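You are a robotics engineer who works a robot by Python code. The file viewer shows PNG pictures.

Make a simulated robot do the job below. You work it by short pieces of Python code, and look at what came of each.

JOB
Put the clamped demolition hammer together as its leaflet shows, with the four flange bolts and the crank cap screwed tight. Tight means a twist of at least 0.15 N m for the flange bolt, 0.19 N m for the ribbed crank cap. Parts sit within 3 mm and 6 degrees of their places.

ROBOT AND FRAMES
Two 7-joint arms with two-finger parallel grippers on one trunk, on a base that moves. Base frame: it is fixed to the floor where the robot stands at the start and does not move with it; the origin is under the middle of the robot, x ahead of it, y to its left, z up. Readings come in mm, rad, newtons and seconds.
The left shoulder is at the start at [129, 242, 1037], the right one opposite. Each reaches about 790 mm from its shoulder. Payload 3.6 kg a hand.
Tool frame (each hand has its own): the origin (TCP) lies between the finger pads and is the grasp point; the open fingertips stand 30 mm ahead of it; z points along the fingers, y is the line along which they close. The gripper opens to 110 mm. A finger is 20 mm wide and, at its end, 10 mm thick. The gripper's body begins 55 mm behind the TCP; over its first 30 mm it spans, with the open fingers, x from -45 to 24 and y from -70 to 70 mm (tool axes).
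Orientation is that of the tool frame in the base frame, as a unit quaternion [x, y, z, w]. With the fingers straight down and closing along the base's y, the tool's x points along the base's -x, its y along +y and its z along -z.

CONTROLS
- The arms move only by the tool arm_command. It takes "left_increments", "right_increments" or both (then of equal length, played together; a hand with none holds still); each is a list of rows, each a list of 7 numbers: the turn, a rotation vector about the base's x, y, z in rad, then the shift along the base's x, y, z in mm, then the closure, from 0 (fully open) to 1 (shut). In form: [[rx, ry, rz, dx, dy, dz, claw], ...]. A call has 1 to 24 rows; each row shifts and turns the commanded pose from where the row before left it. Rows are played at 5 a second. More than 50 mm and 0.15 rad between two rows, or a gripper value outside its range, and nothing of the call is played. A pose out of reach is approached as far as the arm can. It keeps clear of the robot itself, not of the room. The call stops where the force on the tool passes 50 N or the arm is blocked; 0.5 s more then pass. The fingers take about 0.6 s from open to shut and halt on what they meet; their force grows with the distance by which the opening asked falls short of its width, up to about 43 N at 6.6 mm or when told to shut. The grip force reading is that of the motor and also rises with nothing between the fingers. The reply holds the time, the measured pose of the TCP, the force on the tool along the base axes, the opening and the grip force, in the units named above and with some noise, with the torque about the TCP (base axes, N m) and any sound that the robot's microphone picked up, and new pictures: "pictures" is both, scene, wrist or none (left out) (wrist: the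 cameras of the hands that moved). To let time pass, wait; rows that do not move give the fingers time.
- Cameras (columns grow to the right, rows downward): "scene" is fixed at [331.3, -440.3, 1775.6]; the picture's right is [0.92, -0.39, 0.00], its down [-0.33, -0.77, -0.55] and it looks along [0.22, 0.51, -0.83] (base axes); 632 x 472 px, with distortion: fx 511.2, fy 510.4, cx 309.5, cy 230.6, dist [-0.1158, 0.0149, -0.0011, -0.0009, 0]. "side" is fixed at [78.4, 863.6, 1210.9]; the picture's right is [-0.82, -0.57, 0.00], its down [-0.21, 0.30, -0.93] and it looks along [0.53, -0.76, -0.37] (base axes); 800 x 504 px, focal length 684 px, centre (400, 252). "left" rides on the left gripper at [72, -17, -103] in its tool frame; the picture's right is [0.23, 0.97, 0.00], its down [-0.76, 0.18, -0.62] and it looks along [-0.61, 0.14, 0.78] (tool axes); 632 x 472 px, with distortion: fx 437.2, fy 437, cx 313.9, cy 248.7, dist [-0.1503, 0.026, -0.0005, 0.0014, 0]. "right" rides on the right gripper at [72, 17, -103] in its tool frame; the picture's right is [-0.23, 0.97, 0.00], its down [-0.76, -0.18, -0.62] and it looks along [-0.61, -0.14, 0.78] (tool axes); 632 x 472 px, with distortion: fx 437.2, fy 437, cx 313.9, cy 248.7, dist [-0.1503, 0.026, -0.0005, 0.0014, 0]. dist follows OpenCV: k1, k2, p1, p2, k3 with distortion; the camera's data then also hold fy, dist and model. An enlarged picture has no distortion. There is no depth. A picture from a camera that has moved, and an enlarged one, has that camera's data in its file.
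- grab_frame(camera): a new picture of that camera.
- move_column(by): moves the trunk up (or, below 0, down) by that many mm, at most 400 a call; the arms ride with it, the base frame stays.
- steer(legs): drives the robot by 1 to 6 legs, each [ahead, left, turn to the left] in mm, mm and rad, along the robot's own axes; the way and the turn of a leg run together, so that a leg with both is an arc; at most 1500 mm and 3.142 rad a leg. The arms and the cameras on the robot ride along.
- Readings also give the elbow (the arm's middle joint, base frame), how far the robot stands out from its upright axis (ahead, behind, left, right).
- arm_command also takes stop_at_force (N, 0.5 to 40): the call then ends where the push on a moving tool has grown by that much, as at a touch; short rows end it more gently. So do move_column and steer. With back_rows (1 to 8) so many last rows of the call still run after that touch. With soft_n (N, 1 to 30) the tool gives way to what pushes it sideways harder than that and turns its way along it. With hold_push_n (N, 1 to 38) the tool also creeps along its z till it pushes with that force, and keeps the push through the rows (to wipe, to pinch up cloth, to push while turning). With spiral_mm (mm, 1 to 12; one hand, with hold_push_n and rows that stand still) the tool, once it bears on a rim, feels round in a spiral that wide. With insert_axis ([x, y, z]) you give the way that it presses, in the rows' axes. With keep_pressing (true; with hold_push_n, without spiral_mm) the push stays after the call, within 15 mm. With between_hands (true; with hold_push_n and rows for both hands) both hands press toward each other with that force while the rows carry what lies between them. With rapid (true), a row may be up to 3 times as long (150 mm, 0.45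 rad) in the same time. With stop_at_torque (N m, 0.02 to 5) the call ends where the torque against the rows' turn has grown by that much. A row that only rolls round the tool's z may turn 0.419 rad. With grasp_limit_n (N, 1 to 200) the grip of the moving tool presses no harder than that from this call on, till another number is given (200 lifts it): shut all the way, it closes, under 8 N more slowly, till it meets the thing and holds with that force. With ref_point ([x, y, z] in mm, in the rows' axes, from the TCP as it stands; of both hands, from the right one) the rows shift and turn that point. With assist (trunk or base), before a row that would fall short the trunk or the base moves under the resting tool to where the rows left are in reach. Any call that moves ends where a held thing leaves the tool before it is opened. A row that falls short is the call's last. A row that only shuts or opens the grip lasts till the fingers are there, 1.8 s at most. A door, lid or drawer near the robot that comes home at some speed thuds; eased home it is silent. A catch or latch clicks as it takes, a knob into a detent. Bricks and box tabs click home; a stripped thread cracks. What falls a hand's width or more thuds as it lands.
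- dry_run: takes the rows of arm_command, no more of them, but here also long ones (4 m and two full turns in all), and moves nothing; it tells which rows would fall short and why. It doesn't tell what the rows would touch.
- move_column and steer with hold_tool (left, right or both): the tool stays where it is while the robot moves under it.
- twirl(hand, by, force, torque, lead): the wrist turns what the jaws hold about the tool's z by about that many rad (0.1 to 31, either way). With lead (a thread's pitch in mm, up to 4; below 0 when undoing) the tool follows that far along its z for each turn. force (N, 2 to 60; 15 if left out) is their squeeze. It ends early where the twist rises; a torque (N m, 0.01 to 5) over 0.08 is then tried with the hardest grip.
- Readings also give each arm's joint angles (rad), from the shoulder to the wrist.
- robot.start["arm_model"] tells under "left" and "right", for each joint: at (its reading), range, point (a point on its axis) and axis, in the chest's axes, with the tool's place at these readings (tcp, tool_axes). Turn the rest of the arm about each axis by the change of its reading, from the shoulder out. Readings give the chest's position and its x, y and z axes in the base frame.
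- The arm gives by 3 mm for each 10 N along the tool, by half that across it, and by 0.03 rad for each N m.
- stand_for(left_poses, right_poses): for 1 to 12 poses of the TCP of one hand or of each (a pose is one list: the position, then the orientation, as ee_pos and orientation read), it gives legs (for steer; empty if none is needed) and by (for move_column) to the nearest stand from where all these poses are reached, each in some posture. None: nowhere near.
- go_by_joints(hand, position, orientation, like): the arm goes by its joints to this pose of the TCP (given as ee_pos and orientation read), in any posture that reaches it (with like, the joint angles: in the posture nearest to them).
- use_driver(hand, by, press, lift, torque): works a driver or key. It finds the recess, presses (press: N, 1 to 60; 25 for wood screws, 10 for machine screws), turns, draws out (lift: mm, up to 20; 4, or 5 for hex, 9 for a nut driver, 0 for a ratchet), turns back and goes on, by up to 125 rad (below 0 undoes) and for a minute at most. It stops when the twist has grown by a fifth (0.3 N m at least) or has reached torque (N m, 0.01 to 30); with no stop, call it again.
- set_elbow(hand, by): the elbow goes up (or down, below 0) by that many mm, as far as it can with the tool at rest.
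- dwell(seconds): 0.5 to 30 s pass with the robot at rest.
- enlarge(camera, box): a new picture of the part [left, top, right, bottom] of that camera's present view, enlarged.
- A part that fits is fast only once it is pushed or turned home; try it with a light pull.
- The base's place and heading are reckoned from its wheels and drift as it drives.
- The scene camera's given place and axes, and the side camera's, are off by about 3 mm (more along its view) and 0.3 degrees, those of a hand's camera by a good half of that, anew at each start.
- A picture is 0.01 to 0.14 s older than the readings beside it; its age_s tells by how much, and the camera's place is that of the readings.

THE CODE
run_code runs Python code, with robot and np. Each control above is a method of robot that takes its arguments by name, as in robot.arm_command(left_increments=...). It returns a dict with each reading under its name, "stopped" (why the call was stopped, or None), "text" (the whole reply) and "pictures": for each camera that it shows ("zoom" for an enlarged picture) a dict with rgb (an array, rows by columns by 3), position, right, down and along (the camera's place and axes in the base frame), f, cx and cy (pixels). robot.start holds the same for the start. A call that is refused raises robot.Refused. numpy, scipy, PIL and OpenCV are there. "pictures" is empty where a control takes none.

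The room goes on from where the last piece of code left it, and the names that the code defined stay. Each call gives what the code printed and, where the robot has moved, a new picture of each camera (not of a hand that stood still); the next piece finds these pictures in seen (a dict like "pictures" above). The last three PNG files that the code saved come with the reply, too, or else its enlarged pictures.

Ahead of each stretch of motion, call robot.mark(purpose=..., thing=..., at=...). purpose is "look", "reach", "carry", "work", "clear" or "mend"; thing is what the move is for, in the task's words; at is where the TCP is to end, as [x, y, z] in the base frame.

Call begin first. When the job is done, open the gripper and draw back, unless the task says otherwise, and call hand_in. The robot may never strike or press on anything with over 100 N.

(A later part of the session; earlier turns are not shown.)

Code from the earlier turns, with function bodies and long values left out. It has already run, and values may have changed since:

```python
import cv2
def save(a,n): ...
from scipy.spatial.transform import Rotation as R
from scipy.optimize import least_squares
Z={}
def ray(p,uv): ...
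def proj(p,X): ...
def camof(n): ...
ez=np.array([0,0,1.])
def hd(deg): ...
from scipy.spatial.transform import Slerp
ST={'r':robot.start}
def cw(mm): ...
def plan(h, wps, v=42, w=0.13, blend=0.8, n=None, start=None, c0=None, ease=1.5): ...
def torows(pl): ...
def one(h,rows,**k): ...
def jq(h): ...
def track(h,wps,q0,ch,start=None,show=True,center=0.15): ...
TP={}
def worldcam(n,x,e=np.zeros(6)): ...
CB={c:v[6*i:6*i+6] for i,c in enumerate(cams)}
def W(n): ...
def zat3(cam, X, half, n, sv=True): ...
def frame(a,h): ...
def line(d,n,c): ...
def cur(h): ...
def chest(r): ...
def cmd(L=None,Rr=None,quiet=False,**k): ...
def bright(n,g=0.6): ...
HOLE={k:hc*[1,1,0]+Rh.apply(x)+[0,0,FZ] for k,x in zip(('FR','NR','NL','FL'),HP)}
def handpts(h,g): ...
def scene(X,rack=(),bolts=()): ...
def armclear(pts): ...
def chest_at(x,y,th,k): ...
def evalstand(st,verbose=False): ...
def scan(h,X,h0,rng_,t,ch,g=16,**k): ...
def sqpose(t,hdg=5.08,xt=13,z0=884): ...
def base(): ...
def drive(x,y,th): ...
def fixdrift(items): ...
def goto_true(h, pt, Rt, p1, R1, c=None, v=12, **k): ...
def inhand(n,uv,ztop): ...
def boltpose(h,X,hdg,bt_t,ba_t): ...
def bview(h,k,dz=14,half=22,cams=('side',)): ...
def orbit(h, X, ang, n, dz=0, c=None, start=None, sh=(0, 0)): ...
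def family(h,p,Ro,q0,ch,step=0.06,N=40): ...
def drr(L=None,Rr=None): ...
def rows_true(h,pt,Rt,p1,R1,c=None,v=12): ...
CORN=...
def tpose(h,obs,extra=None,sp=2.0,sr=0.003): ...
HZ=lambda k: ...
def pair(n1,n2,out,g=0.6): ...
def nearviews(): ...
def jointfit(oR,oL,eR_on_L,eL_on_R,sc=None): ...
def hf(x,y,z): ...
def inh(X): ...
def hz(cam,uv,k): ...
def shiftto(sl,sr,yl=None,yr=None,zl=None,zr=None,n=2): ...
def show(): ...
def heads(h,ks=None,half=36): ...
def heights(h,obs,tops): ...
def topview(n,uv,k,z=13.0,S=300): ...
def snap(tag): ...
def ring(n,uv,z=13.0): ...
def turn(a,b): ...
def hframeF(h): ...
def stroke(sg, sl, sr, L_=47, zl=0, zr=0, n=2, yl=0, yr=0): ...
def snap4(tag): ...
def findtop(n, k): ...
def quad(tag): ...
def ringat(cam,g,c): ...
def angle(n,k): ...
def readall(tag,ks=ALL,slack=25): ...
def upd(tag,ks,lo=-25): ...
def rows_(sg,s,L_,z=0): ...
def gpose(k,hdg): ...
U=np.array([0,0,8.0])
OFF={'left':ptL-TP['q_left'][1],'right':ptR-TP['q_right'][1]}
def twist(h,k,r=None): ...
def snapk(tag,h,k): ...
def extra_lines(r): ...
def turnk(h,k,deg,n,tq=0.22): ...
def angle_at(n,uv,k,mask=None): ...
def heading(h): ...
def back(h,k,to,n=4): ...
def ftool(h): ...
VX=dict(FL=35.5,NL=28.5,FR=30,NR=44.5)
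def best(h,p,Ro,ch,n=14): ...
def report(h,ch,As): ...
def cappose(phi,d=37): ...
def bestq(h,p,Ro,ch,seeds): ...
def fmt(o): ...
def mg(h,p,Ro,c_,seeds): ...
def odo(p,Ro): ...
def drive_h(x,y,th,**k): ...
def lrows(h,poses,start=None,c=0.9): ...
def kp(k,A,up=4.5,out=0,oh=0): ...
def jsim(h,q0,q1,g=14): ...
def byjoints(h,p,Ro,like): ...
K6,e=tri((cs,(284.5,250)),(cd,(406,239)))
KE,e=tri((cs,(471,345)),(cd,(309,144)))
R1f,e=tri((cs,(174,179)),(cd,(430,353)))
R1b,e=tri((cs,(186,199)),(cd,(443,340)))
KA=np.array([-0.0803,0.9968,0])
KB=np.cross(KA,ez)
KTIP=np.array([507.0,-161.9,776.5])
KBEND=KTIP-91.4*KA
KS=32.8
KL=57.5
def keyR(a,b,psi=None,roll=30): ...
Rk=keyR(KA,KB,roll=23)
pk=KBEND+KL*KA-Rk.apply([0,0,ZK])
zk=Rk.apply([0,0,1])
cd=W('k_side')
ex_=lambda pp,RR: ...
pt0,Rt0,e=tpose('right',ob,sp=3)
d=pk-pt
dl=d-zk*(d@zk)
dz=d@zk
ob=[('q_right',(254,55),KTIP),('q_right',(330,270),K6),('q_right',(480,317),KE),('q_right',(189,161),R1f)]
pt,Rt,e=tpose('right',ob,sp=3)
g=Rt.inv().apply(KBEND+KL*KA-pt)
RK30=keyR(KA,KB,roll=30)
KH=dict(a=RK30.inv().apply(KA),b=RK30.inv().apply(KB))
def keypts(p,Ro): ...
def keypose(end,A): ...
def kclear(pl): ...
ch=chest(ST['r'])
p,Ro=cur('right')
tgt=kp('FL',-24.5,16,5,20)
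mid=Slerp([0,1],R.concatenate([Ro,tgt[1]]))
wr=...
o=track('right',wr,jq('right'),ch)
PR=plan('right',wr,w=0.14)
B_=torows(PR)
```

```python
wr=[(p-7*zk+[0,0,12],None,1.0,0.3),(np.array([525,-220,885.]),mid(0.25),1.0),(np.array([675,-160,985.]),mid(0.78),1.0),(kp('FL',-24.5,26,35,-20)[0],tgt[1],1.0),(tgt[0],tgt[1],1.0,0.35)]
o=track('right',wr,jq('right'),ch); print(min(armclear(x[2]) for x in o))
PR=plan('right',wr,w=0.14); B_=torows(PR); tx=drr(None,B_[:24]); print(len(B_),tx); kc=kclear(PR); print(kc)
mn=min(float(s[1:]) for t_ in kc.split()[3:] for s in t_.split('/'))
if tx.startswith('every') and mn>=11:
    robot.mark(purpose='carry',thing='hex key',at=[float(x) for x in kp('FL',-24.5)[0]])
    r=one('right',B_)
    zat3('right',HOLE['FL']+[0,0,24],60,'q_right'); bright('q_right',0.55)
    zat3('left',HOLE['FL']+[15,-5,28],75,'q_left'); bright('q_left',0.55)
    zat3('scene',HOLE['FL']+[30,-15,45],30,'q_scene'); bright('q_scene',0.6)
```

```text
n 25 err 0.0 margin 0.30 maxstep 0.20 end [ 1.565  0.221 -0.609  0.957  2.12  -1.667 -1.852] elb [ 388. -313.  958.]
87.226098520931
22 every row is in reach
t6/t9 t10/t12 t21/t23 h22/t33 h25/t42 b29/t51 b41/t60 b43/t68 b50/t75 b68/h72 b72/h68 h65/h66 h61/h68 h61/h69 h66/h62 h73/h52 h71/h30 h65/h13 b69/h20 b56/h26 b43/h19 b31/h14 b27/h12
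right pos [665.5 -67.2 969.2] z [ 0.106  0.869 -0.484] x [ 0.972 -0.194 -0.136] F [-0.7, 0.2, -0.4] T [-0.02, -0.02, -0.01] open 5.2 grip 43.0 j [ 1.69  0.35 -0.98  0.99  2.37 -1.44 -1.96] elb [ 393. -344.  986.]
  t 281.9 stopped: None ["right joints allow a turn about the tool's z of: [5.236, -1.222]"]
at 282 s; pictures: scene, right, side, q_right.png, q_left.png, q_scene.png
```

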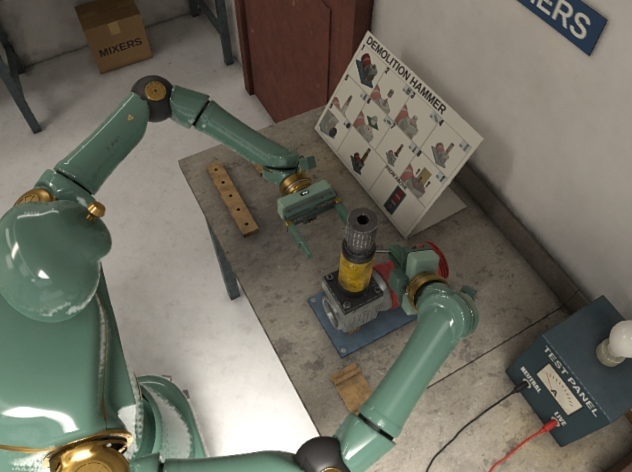

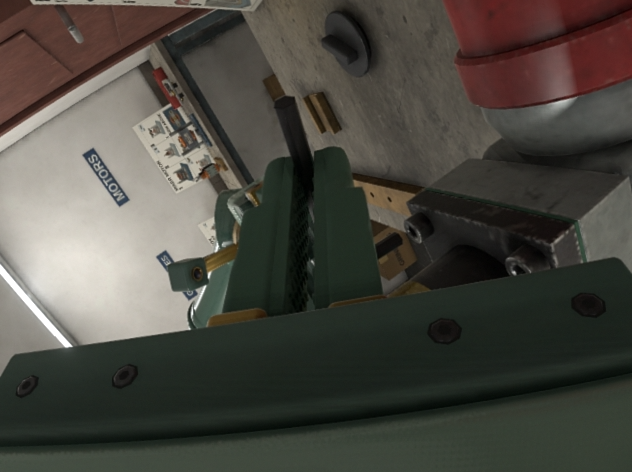

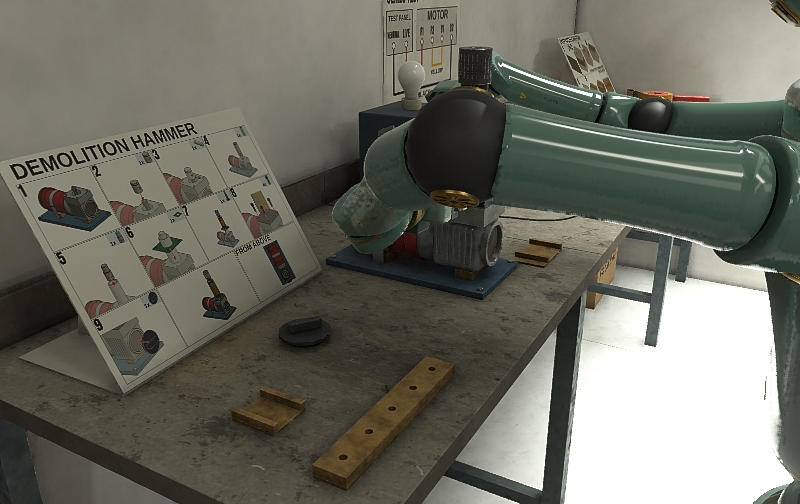

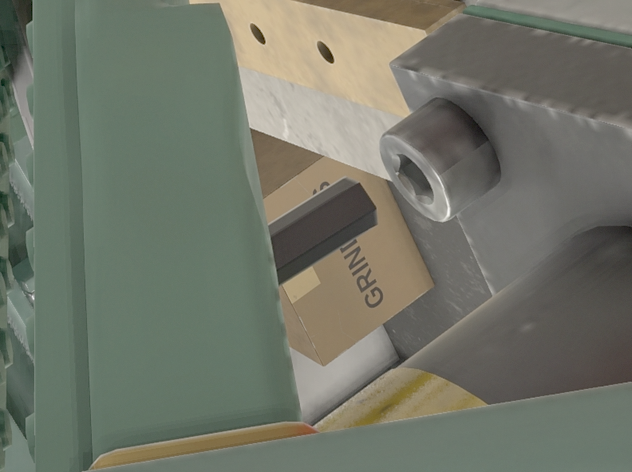

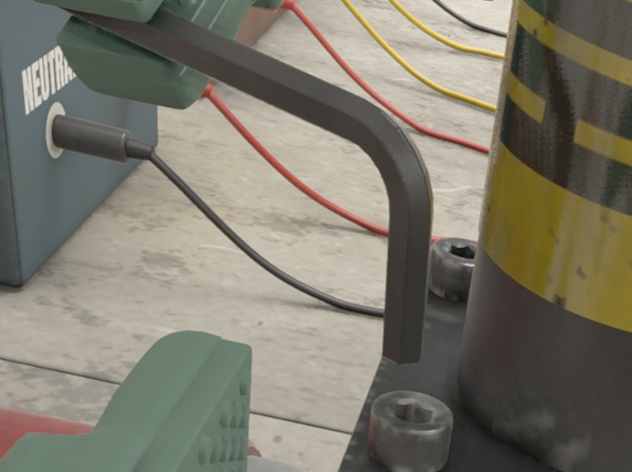

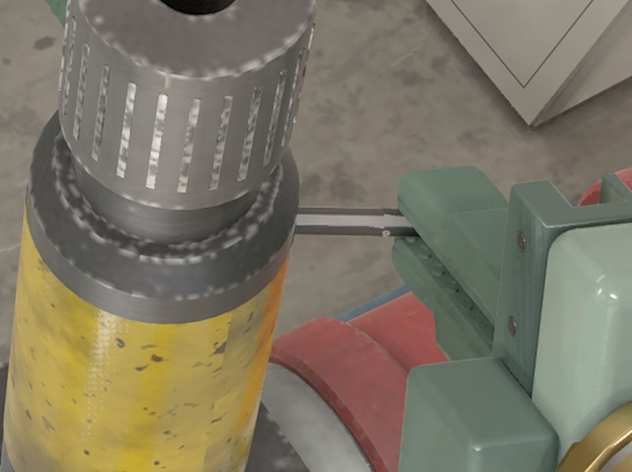

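```python
zat3('left',HOLE['FL']+[0,0,14],36,'q1_left',sv=False); zat3('left',hf(0,25,10),100,'q2_left',sv=False); pair('q1_left','q2_left','pr_left',0.55)
zat3('right',HOLE['FL']+[0,0,14],36,'q1_right',sv=False); zat3('right',hf(33,-10,10),100,'q2_right',sv=False); pair('q1_right','q2_right','pr_right',0.55)
p,Ro=cur('right'); zat3('right',p+Ro.apply(KH['bend']+82*KH['a']),45,'q3_right'); bright('q3_right',0.5)
```

```text
at 282 s; pictures: pr_left.png, pr_right.png, q3_right.png
```

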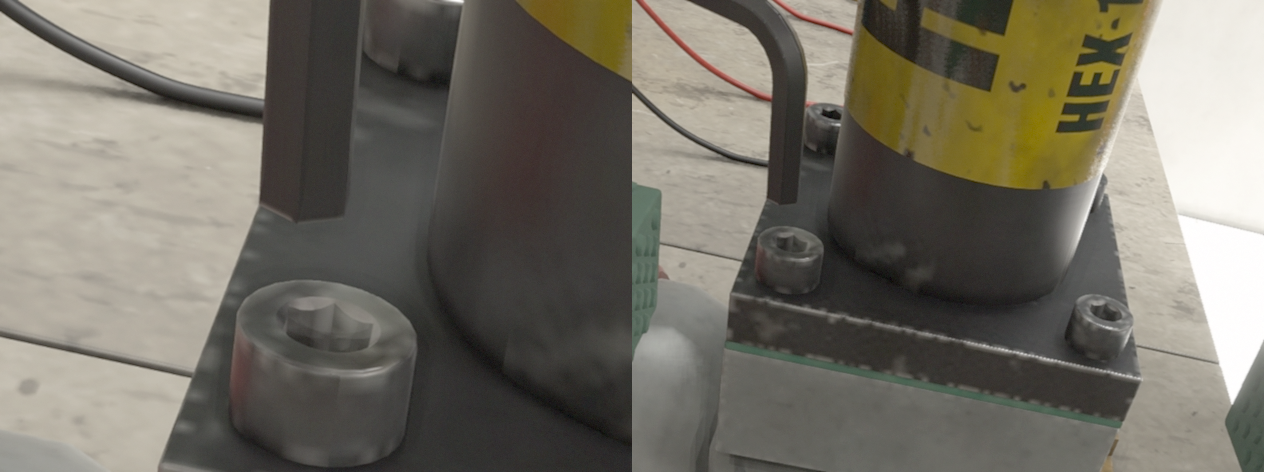

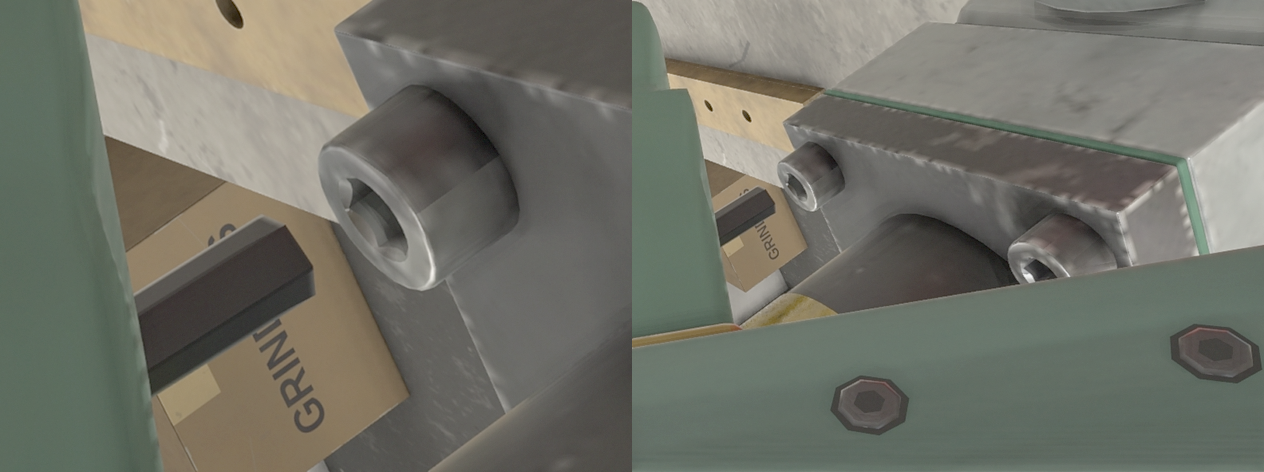

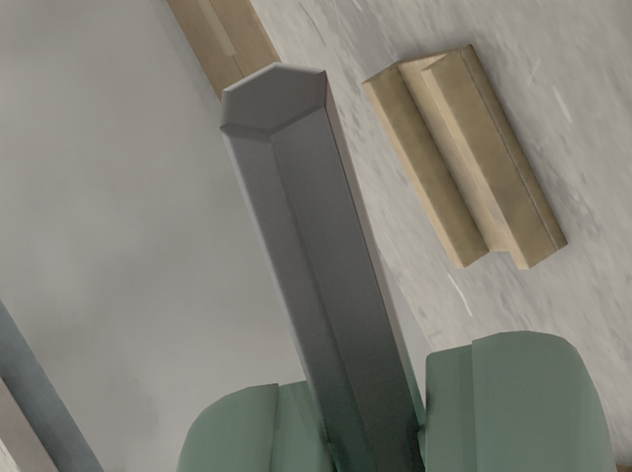

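```python
def keystate(p,Ro,d=np.zeros(6),K=None):
    K=K or KH; Rd=R.from_rotvec(d[3:]); g=K['bend']+KL*K['a']; a=Rd.apply(K['a']); b=Rd.apply(K['b']); bend=g+d[:3]-KL*a
    return p+Ro.apply(bend+KS*b),Ro.apply(a),Ro.apply(b),dict(a=a,b=b,bend=bend)
def keyfit(oR,oL,vR,vL,tip=None,lines=(),free=1.0,vS=(),oS=None,rk=3.42):
    _,pr,Rr_=TP[(oR or vR)[0][0]]
    def st(x): return keystate(pr+x[:3],R.from_rotvec(x[3:6])*Rr_,x[12:18])
    def camx(n,x):
        c=camof(n)
        if c=='right': return worldcam(n,CB[c],x[:6])
        if c=='left': return worldcam(n,CB[c],x[6:12])
        q=W(n); q['position']=q['position']+x[18]*q['right']+x[19]*q['down']; return q
    def rs(x):
        E,a,b,K=st(x); n_=np.cross(a,b); r=[]
        sc=lambda cam: cam['f']/np.linalg.norm(cam['position']-E)*0.15
        for n,uv,X in list(oR)+list(oL)+list(oS or []):
            cam=camx(n,x); r+=list((proj(cam,X)-uv)/sc(cam))
        for n,uv,i in list(vR)+list(vL)+list(vS):
            cam=camx(n,x); X=E if i is None else E+rk*(np.cos(i*np.pi/3)*a+np.sin(i*np.pi/3)*n_); r+=list((proj(cam,X)-uv)/sc(cam))
        if tip: cam=camx(tip[0],x); r+=list((proj(cam,E-KS*b+91.4*a)-tip[1])/sc(cam))
        for n,uv,i in lines:
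            cam=camx(n,x); o,d=ray(cam,uv)
            if i=='long': c0,ax=E-KS*b,a
            elif i is None: c0,ax=E,b
            else: c0,ax=E+rk*(np.cos(i*np.pi/3)*a+np.sin(i*np.pi/3)*n_),b
            m=np.cross(d,ax); r.append((c0-o)@m/np.linalg.norm(m)/0.2)
        return np.r_[r,x[:3]/2.5,x[3:6]/.004,x[6:9]/2.5,x[9:12]/.004,x[12:15]/(np.array([1,.2,1])*free),x[15:]/np.r_[np.array([.08,.03,.02])*free,1,1]]
    s=least_squares(rs,np.zeros(20),x_scale=[1,1,1,.003,.003,.003]*3+[1,1]); x=s.x
    print('eR',x[:6].round(3),'eL',x[6:12].round(3),'key',x[12:].round(3)); print('res',s.fun[:-20].round(1).tolist())
    E,a,b,K=st(x); print('end',E,'A %.1f'%np.degrees(np.arctan2(a[1],a[0])),'b',b); return E,a,b,K,x
OL=[('q2_left',(158,241),HOLE['FL']+U),('q2_left',(471,311),HOLE['NL']+U),('q2_left',(195,116),HOLE['FR']+U),('q2_left',(98,292),CORN['FL']),('q2_left',(508,379),CORN['NL']),('q1_left',(326,324),HOLE['FL']+U)]
E,a,b,K,x=keyfit([('q1_right',(377,217),HOLE['FL']+U),('q1_right',(334,33),CORN['FL']),('q2_right',(485,213),CORN['FR'])],OL,
  [('q1_right',(262,215),1),('q1_right',(284,225),0),('q1_right',(313,268),-1),('q1_right',(314,294),-2)],
  [('q1_left',(260,204),1),('q1_left',(297,221),2),('q1_left',(346,217),3)],tip=('q3_right',(274,100)),
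  lines=[('q1_left',(270,0),1),('q1_left',(312,0),2),('q1_right',(139,316),0),('q1_right',(147,366),-1),('q_scene',(302,220),'long'),('q_scene',(395,222),'long')])
print(E-HOLE['FL']-U, K, KH)
```

```text
eR [ 2.082 -0.913 -0.81   0.003 -0.001  0.   ] eL [ 1.683  1.612  0.246 -0.01   0.004 -0.013] key [ 0.066 -0.373  0.373 -0.053 -0.021  0.02   0.006 -0.348]
res [-0.9, 1.2, 0.2, -2.9, 0.1, -0.4, 1.3, 2.1, -0.1, 0.1, 3.1, -1.2, -2.1, -0.7, -0.2, -1.3, 0.6, 0.2, -0.2, 0.5, 0.5, 0.6, -0.4, -0.7, 0.4, 0.8, -0.6, -0.4, 0.2, 0.6, -1.8, 0.2, 0.6, -0.1, -0.1, -0.2, 0.2, 1.0, 0.3, -0.3]
end [615.357 -22.775 924.361] A -23.5 b [-0.042 -0.043 -0.998]
[ 3.199 -2.     8.261] {'a': array([ 0.971,  0.006, -0.239]), 'b': array([0.102, 0.893, 0.438]), 'bend': array([-56.869,  -0.723,  40.712])} {'a': array([ 0.966, -0.   , -0.259]), 'b': array([0.129, 0.866, 0.483]), 'bend': array([-56.642,   0.   ,  41.482])}
at 282 s; pictures: none, as the robot has not moved
```

```python
import inspect
KH=K
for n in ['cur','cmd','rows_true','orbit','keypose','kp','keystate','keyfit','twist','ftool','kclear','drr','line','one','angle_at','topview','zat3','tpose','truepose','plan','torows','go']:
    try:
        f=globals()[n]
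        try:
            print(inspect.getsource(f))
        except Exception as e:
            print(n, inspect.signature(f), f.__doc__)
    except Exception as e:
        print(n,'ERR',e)
print(K)
print(cur('right'))
```

```text
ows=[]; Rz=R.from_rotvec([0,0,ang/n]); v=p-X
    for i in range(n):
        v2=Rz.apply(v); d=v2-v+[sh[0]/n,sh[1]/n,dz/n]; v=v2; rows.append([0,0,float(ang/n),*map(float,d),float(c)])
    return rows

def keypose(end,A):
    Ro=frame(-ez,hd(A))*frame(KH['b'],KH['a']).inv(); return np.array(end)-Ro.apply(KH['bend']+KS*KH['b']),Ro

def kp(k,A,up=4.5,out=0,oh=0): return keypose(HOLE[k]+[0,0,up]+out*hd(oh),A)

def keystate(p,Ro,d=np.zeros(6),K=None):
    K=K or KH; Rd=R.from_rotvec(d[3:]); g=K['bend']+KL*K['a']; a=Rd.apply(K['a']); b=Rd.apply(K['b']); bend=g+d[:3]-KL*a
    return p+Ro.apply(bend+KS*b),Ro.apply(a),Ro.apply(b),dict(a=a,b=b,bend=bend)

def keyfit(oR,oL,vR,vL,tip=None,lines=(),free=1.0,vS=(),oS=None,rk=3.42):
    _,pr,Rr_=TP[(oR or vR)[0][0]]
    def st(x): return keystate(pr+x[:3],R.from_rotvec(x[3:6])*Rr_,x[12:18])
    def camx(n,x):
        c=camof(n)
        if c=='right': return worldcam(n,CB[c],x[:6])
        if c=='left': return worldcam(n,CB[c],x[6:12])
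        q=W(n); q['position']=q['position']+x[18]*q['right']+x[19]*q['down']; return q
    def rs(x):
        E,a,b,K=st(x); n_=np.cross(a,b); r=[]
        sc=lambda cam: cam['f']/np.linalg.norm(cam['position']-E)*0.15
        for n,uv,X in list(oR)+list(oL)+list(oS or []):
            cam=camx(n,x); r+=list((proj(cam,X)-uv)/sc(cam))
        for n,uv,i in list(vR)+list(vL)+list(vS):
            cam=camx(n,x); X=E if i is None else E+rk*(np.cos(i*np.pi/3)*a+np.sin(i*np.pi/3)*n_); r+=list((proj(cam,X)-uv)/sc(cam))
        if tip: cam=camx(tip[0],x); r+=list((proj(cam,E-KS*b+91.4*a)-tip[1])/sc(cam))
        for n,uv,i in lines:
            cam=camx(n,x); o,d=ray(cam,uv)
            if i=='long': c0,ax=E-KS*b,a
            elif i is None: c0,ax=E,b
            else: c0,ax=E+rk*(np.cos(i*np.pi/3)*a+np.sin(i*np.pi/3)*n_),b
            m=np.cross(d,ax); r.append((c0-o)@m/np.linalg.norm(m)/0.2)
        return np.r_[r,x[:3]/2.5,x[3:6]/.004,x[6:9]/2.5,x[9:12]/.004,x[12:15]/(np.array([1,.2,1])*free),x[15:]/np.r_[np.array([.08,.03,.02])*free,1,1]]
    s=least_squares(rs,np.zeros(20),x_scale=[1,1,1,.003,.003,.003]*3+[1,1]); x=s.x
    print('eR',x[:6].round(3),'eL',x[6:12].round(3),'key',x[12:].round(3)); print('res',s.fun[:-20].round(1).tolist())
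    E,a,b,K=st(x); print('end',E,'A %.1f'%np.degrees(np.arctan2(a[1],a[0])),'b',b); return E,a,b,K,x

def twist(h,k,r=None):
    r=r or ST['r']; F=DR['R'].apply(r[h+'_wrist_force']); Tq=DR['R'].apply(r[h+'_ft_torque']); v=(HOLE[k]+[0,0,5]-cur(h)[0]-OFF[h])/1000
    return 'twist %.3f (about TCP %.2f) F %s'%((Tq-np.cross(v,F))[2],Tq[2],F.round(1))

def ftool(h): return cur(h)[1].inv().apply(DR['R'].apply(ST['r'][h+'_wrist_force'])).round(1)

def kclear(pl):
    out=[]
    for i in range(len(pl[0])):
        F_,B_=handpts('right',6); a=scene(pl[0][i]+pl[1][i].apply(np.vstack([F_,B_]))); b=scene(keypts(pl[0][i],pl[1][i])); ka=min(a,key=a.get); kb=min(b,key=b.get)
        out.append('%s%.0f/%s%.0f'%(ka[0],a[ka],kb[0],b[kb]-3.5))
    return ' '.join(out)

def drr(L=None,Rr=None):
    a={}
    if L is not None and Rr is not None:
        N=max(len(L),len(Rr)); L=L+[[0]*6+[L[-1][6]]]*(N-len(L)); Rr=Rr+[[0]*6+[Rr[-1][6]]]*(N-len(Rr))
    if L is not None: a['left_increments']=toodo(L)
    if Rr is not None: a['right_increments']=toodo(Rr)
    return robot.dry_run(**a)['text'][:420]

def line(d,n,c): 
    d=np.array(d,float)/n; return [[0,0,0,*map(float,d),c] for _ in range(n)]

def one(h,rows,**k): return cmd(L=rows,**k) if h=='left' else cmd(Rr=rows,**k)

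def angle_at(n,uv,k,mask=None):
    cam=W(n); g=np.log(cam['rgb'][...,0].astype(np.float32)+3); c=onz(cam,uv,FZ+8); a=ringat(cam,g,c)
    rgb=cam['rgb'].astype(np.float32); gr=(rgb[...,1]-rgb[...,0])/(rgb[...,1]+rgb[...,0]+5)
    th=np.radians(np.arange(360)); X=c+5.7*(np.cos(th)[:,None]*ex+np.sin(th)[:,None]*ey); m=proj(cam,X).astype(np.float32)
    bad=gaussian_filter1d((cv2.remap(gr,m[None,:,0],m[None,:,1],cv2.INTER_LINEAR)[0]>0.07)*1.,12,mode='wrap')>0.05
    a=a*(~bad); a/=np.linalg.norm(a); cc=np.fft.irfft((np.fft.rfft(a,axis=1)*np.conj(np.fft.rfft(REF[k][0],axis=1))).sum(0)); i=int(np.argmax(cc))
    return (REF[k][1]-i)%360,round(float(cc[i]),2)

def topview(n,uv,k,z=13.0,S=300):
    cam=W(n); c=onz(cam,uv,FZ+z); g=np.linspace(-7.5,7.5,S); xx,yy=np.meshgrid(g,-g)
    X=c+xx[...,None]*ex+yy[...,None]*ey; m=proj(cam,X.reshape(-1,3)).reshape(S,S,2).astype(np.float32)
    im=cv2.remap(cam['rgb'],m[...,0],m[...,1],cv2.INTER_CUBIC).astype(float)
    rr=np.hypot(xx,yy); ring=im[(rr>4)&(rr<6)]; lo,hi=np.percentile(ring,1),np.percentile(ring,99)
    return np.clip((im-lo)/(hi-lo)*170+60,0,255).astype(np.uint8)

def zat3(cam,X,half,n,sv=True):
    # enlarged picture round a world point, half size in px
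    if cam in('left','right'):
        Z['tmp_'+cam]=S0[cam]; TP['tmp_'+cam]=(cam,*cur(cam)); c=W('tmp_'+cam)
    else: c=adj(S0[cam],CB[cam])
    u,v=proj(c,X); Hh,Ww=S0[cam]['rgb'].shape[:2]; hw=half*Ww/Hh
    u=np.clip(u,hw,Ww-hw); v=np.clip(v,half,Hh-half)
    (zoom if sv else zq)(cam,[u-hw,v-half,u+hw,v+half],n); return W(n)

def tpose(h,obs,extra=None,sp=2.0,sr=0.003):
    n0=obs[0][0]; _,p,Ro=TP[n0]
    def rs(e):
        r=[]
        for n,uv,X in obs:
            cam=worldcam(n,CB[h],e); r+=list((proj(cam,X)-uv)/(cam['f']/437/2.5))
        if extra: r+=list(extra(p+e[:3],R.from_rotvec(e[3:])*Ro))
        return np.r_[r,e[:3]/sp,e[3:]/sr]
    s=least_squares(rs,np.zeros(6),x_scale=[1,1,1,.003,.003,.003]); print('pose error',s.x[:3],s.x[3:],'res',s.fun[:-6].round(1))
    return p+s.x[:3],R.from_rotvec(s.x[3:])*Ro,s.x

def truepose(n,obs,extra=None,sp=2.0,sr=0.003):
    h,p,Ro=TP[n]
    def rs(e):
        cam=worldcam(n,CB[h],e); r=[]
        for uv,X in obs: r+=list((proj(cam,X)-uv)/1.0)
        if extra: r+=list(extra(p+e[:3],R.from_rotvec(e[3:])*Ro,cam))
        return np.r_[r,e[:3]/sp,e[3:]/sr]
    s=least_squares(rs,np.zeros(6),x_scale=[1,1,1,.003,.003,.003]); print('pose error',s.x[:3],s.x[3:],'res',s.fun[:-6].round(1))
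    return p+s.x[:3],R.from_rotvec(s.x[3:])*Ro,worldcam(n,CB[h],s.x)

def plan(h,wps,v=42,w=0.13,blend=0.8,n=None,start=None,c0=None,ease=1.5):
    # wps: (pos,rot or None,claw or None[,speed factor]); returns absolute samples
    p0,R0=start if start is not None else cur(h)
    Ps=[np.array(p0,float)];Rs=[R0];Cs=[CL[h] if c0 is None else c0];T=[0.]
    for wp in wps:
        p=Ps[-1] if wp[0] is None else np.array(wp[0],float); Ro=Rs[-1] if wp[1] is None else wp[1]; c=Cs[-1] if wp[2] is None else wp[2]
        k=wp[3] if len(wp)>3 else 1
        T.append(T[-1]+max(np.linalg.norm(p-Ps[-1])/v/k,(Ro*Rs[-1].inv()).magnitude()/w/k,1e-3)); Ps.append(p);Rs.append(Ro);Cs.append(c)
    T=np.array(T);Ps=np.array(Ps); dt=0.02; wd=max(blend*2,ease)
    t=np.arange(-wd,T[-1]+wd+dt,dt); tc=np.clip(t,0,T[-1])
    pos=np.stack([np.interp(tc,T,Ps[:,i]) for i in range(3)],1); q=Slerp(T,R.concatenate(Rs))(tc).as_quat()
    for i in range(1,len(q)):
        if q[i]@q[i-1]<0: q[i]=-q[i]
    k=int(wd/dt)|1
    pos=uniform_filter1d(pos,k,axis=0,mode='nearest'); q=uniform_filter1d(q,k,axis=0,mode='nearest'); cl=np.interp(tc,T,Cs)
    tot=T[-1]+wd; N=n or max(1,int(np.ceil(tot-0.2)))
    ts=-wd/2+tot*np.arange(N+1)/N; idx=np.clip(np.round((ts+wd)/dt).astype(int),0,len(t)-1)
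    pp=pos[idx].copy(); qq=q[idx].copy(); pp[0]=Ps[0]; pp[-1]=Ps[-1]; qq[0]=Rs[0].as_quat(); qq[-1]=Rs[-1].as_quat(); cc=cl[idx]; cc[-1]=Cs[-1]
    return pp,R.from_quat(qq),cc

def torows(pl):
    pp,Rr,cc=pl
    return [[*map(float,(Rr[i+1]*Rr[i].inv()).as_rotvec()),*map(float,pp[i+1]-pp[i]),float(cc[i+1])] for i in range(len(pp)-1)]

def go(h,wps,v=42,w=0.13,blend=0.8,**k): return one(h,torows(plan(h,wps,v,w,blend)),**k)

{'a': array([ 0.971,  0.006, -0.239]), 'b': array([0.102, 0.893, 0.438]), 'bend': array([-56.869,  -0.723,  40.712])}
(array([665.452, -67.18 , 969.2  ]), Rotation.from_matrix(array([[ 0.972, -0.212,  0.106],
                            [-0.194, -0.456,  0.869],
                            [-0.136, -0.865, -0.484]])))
at 282 s; pictures: none, as the robot has not moved
```

```python
p,Ro=cur('right')
pt=p+x[:3]; Rt=R.from_rotvec(x[3:6])*Ro
print(keystate(pt,Rt)[:3])
p1,R1=keypose(HOLE['FL']+U+[0,0,2.5],-24.5)
rows=rows_true('right',pt,Rt,p1,R1,v=6)
print(np.round(rows,3)); print(drr(None,rows))
print(kclear(plan('right',[(p1,R1,None)],start=(pt,Rt),v=6)))
robot.mark(purpose='reach',thing='flange bolt (far left) with the hex key',at=[float(v) for v in odo(p1)] if False else [float(v) for v in p1])
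r=cmd(Rr=rows,stop_at_force=5)
```

```text
(array([615.357, -22.775, 924.361]), array([ 0.917, -0.398, -0.021]), array([-0.042, -0.043, -0.998]))
[[ 0.009 -0.009 -0.004 -1.313 -0.184 -1.239  1.   ]
 [ 0.024 -0.024 -0.01  -3.292 -0.462 -3.106  1.   ]
 [ 0.01  -0.01  -0.004 -1.336 -0.188 -1.26   1.   ]]
every row is in reach
b29/h13 b28/h11 b26/h8 b25/h7
right pos [660.1 -69.  962.9] z [ 0.146  0.885 -0.442] x [ 0.973 -0.21  -0.098] F [0.1, -0.3, -0.5] T [0.01, -0.03, 0.0] open 5.2 grip 42.1 j [ 1.63  0.4  -0.96  1.09  2.32 -1.34 -2.  ] elb [ 387. -355.  970.]
  t 283.0 stopped: None ["right joints allow a turn about the tool's z of: [5.236, -1.047]"]
at 283 s; pictures: scene, right, side
```

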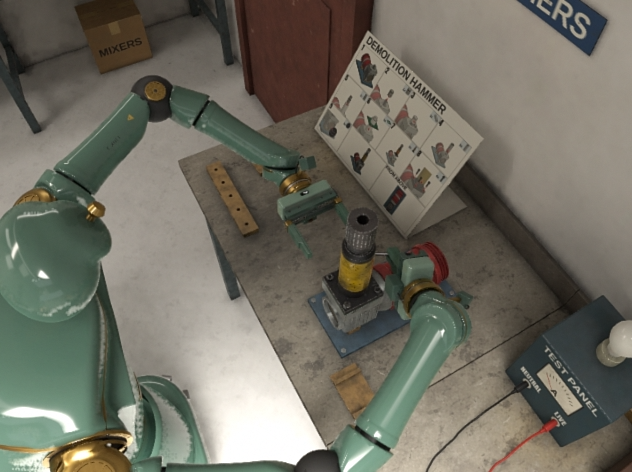

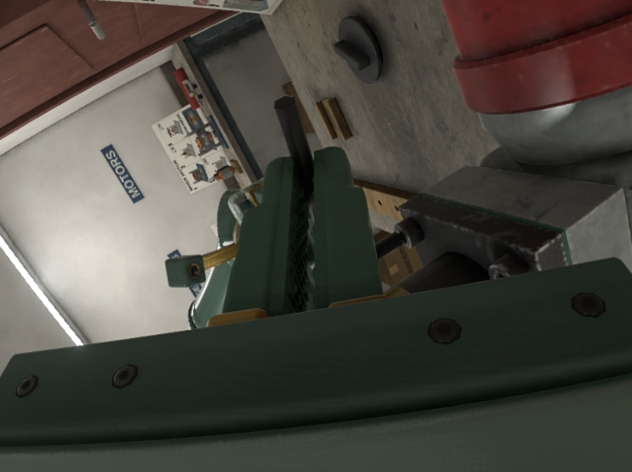

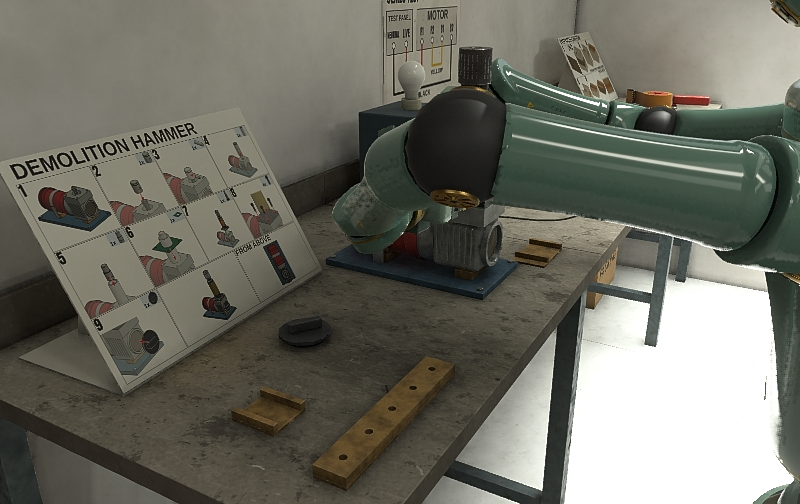

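```python
X=HOLE['FL']+U+[0,0,2]
zat3('right',X,36,'r1_right'); zat3('left',X,36,'r1_left')
bright('r1_right',0.55); bright('r1_left',0.55)
for n in ['r1_right','r1_left']:
    c=W(n); print(n, proj(c,HOLE['FL']+U), c['f'], np.linalg.norm(c['position']-X), c['position'])
print(cur('left'), TP['q2_left'])
```

```text
r1_right [337.247 226.03 ] 2822.1 203.29280064733308 [ 712.504 -184.13   985.73 ]
r1_left [321.677 269.047] 2715.3 204.03799309861998 [ 579.235  153.46  1019.043]
(array([572.019,  52.361, 939.4  ]), Rotation.from_matrix(array([[ 0.006, -0.995,  0.102],
                            [-0.067, -0.102, -0.993],
                            [ 0.998, -0.001, -0.067]]))) ('left', array([572.02 ,  52.461, 939.3  ]), Rotation.from_matrix(array([[ 0.006, -0.995,  0.102],
                            [-0.067, -0.102, -0.993],
                            [ 0.998, -0.001, -0.067]])))
at 283 s; pictures: r1_right.png, r1_left.png
```

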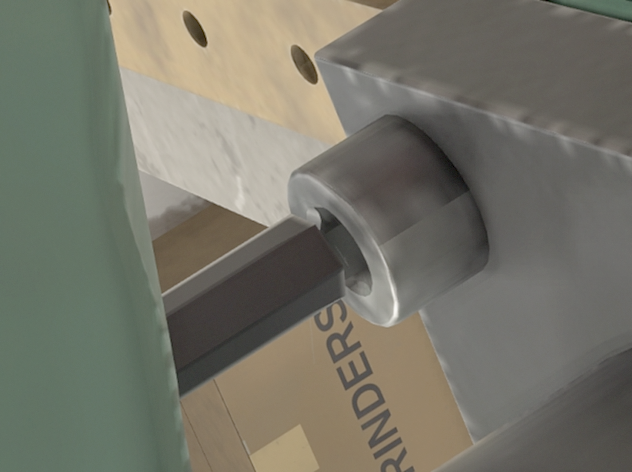

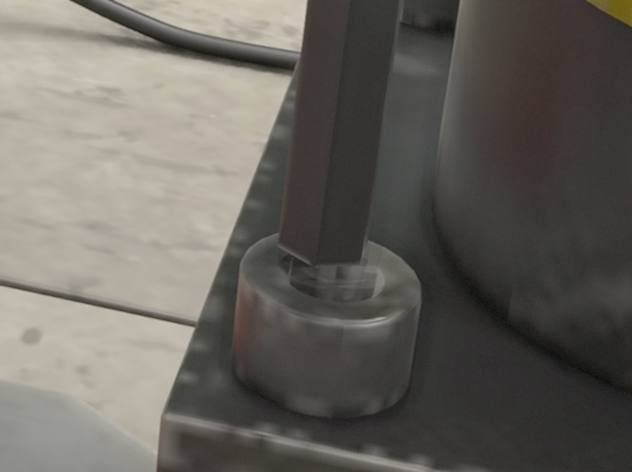

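```python
HF=HOLE['FL']+U
oR=[('r1_right',(343,248),HF),('r1_right',(316,57),np.array([621.188,-9.984,908.1]))]
oL=[('r1_left',(330,278),HF),('r1_left',(163,414),np.array([621.188,-9.984,908.1]))]
vR=[('r1_right',(296,213),1),('r1_right',(318,228),0),('r1_right',(345,268),-1),('r1_right',(342,295),-2)]
vL=[('r1_left',(279,247),1),('r1_left',(317,265),2),('r1_left',(362,263),3)]
lines=[('r1_left',(343,0),2),('r1_right',(166,316),0),('r1_right',(176,368),-1)]
E,a,b,K,x=keyfit(oR,oL,vR,vL,lines=lines,free=0.3)
print(E-HF)
def hexover(n,x,E,a,b,k,out,vx=None):
    c=camof(n); cam=worldcam(n,CB[c],x[:6] if c=='right' else x[6:12]) if c in('left','right') else W(n)
    im=np.clip(255*(Z[n]['rgb']/255.)**0.55,0,255).astype(np.uint8).copy(); n_=np.cross(a,b)
    def pl(P,col,closed=True):
        m=proj(cam,np.array(P)); cv2.polylines(im,[np.round(m*16).astype(np.int32)],closed,col,1,cv2.LINE_AA,4)
    V=[E+3.42*(np.cos(i*np.pi/3)*a+np.sin(i*np.pi/3)*n_) for i in range(6)]
    pl(V,(255,255,0))
    th=np.linspace(0,2*np.pi,40); Hc=HOLE[k]+U
    pl(Hc+6.5*np.c_[np.cos(th),np.sin(th),0*th],(0,255,0)); pl(HOLE[k]+6.5*np.c_[np.cos(th),np.sin(th),0*th],(0,255,0))
    pl([Hc+3.6*hd((VX[k] if vx is None else vx)+60*i) for i in range(6)],(255,0,0))
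    save(im,out+'.png')
hexover('r1_right',x,E,a,b,'FL','o1'); hexover('r1_left',x,E,a,b,'FL','o2')
```

```text
eR [ 2.292 -0.622  0.017 -0.     0.001 -0.001] eL [ 0.61   1.678  1.369  0.    -0.003 -0.001] key [ 0.059 -0.002  0.131 -0.016  0.005  0.006  0.     0.   ]
res [0.1, 1.1, -0.3, -1.9, 1.7, 0.1, -1.0, -0.2, -1.0, 1.1, -0.4, -0.9, -0.6, -0.3, 2.1, 0.8, 0.0, -0.7, -0.6, 0.7, -0.7, 0.1, -0.9, 0.2, 0.1]
end [613.325 -21.647 918.248] A -25.1 b [-0.004 -0.021 -1.   ]
[ 1.167 -0.872  2.148]
at 283 s; pictures: o1.png, o2.png
```

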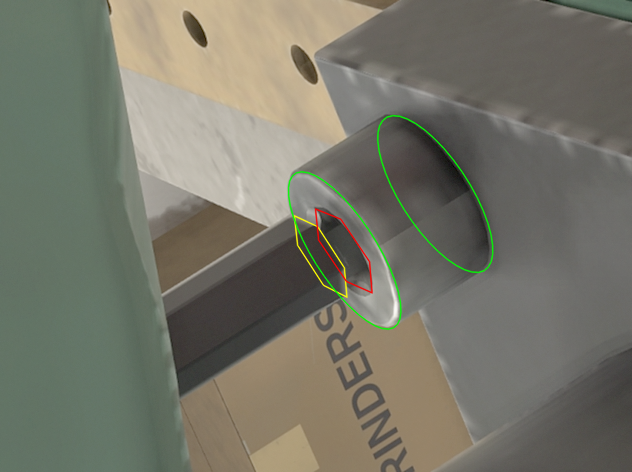

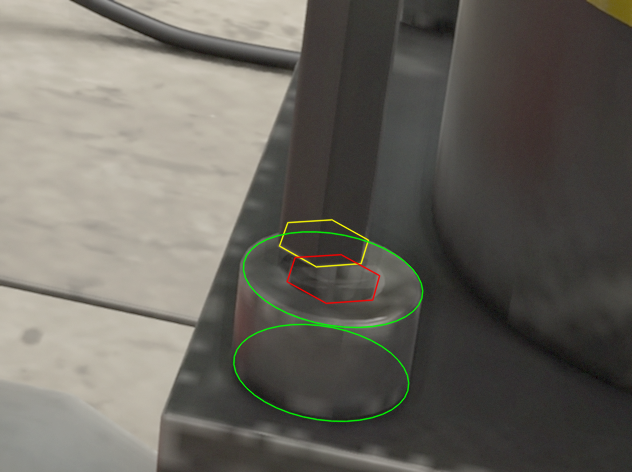

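```python
KH=K
p,Ro=cur('right'); pt=p+x[:3]; Rt=R.from_rotvec(x[3:6])*Ro
p1,R1=keypose(HF+[0,0,0.9],-24.5)
rows=rows_true('right',pt,Rt,p1,R1,v=6); print(np.round(rows,3))
r=cmd(Rr=rows,stop_at_force=3)
zat3('right',X,30,'r2_right'); zat3('left',X,30,'r2_left')
bright('r2_right',0.55); bright('r2_left',0.55)
```

```text
[[ 0.011 -0.002  0.005 -0.433  0.217 -1.05   1.   ]
 [ 0.011 -0.002  0.005 -0.423  0.212 -1.026  1.   ]]
right pos [659.2 -67.8 961. ] z [ 0.14   0.894 -0.426] x [ 0.975 -0.2   -0.099] F [0.0, 0.1, -0.5] T [0.0, 0.01, 0.01] open 5.2 grip 43.1 j [ 1.61  0.39 -0.95  1.1   2.33 -1.34 -2.02] elb [ 386. -357.  964.]
  t 283.8 stopped: None ["right joints allow a turn about the tool's z of: [5.236, -1.047]"]
at 284 s; pictures: scene, side, r2_right.png, r2_left.png
```

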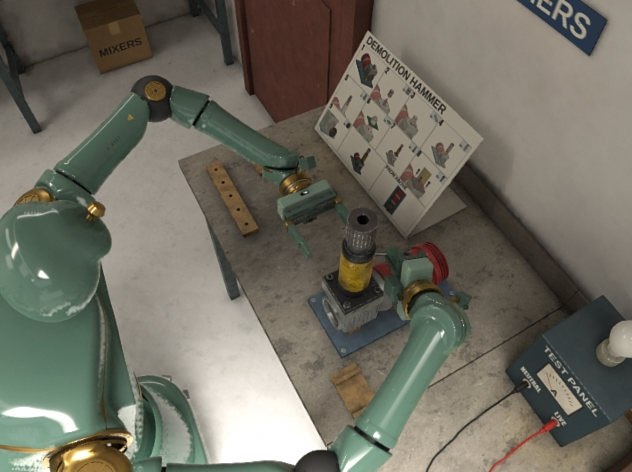

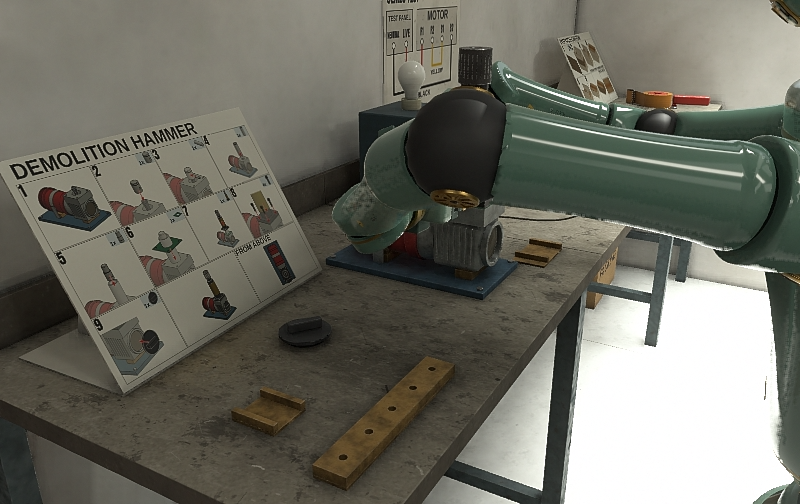

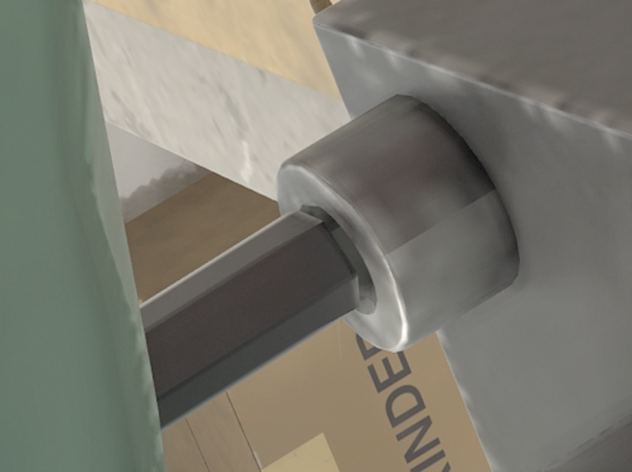

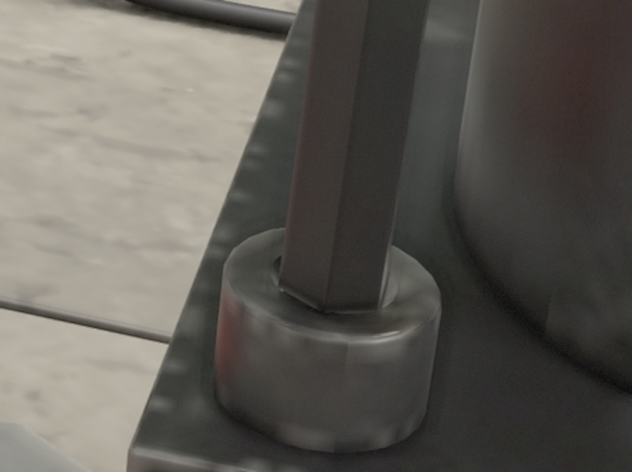

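```python
CF=np.array([621.188,-9.984,908.1])
oR=[('r2_right',(343,258),HF),('r2_right',(313,21),CF)]
oL=[('r2_left',(332,284),HF),('r2_left',(129,452),CF)]
vR=[('r2_right',(298,210),1),('r2_right',(324,224),0),('r2_right',(357,273),-1),('r2_right',(356,307),-2)]
vL=[('r2_left',(280,288),1),('r2_left',(325,309),2),('r2_left',(379,306),3)]
lines=[('r2_left',(366,0),2),('r2_right',(146,333),0),('r2_right',(155,398),-1)]
E,a,b,K,x=keyfit(oR,oL,vR,vL,lines=lines,free=0.3)
print(E-HF)
hexover('r2_right',x,E,a,b,'FL','o1'); hexover('r2_left',x,E,a,b,'FL','o2')
```

```text
eR [ 2.324 -0.805 -0.379 -0.001 -0.001 -0.001] eL [ 1.103  0.232  0.742  0.    -0.002 -0.002] key [-0.053  0.002  0.001  0.006 -0.001 -0.001  0.     0.   ]
res [-0.4, 0.4, 0.2, -1.3, 1.6, 0.7, -0.8, -0.9, -0.8, 0.5, 0.0, 0.0, -0.2, 0.1, 1.4, 0.6, -0.2, -0.9, -0.1, 0.7, -0.2, 0.5, 0.3, -0.3, -0.5]
end [612.197 -20.092 916.688] A -24.5 b [ 0.002  0.003 -1.   ]
[0.039 0.683 0.588]
at 284 s; pictures: o1.png, o2.png
```

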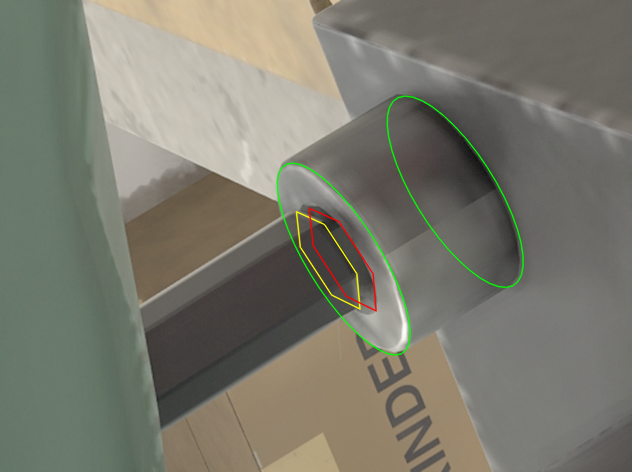

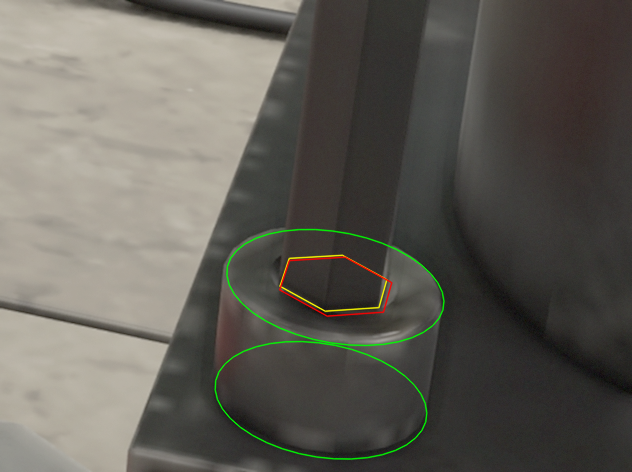

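```python
KH=K
rows=[[0,0,0,0.1,-0.8,-0.2,1]]+line([0,0,-4.2],5,1.0)
r=cmd(Rr=rows,stop_at_force=3)
zat3('right',X,30,'r3_right'); zat3('left',X,30,'r3_left')
bright('r3_right',0.55); bright('r3_left',0.55)
```

```text
right pos [661.3 -68.1 957.3] z [ 0.14   0.894 -0.426] x [ 0.975 -0.2   -0.099] F [0.9, -1.1, 0.5] T [-0.05, -0.04, 0.04] open 5.2 grip 42.8 j [ 1.61  0.39 -0.94  1.1   2.33 -1.34 -2.02] elb [ 383. -360.  962.]
  t 285.5 stopped: None ["right joints allow a turn about the tool's z of: [5.236, -1.047]"]
at 286 s; pictures: scene, right, side, r3_right.png, r3_left.png
```

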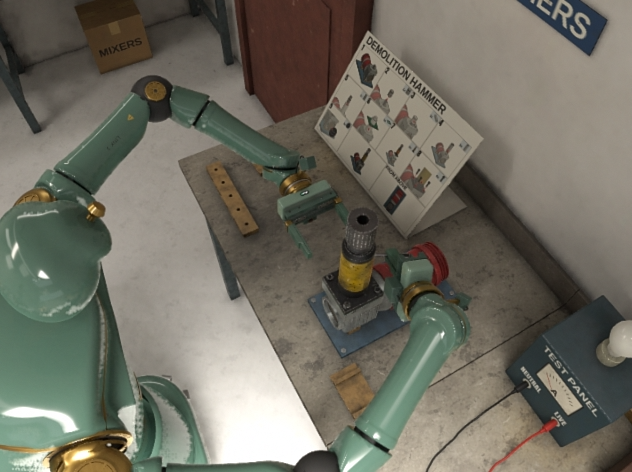

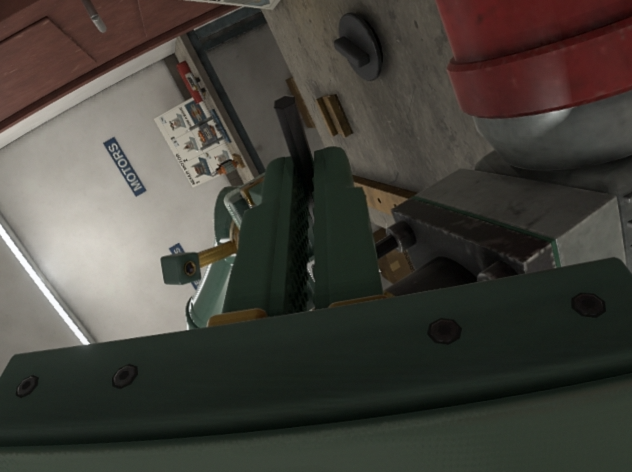

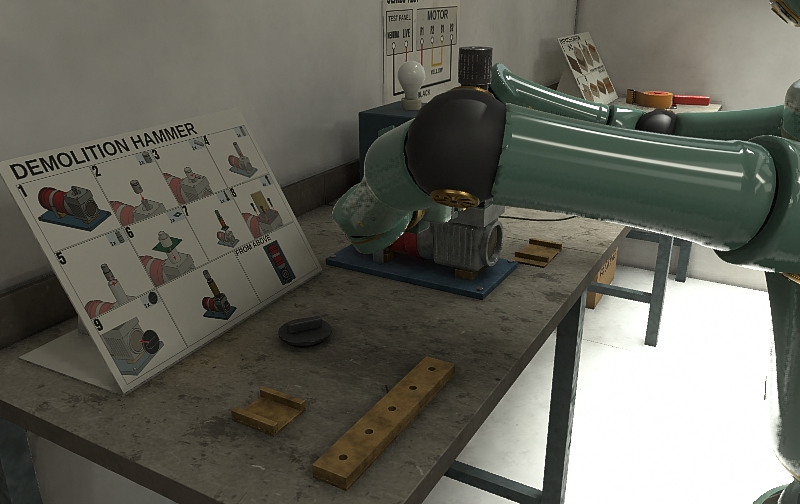

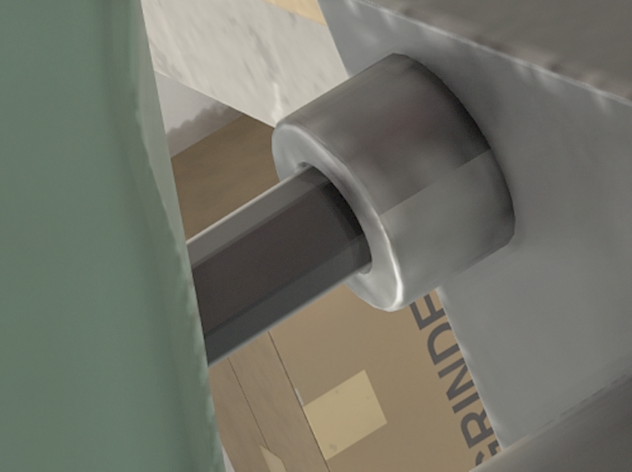

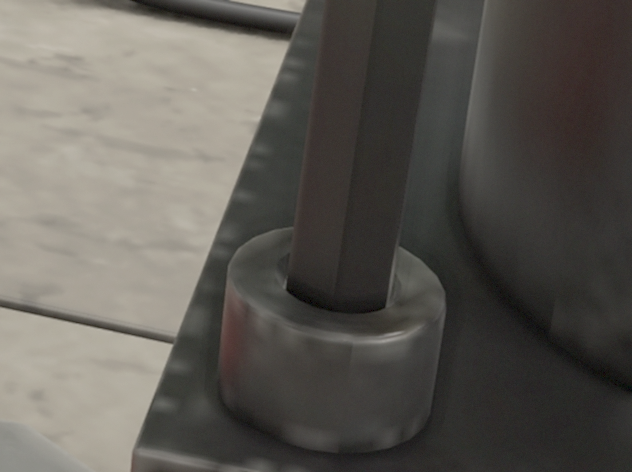

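```python
pt,Rt,e=tpose('right',[('r3_right',(337,216),HF)])
E,a,b,_=keystate(pt,Rt); print(E-HF,np.degrees(np.arctan2(a[1],a[0])),b)
# ray offset
c=W('r3_right'); 
for n,uv in [('r2_right',(343,258)),('r3_right',(337,216))]:
    c=W(n); _,p,Ro=TP[n]; o,d=ray(c,uv); o=Ro.inv().apply(o-p); d=Ro.inv().apply(d)
    c0=KH['bend']+KS*KH['b']; ax=KH['b']
    A_=np.c_[ax,-d]; t=np.linalg.lstsq(A_,o-c0,rcond=None)[0]; print(n,t,np.linalg.norm(A_@t-(o-c0)))
OFF['right']=pt-cur('right')[0]; print(OFF)
print(twist('right','FL'))
rows=orbit('right',HOLE['FL']-OFF['right'],np.radians(-18),9); print(np.round(rows[0],3), drr(None,rows))
```

```text
pose error [-0.446 -0.374 -0.248] [-0.  0.  0.] res [0. 0.]
[-0.696  0.782 -2.927] -24.480332143214365 [ 0.001  0.003 -1.   ]
r2_right [  0.855 203.994] 0.3801029115887942
r3_right [ -2.598 202.901] 0.18603503556921575
{'left': array([ 2.628,  0.984, -0.994]), 'right': array([-0.446, -0.374, -0.248])}
twist 0.028 (about TCP 0.04) F [ 0.9 -1.1  0.5]
[ 0.     0.    -0.035 -1.696 -1.672  0.     1.   ] every row is in reach
at 286 s; pictures: scene, side
```

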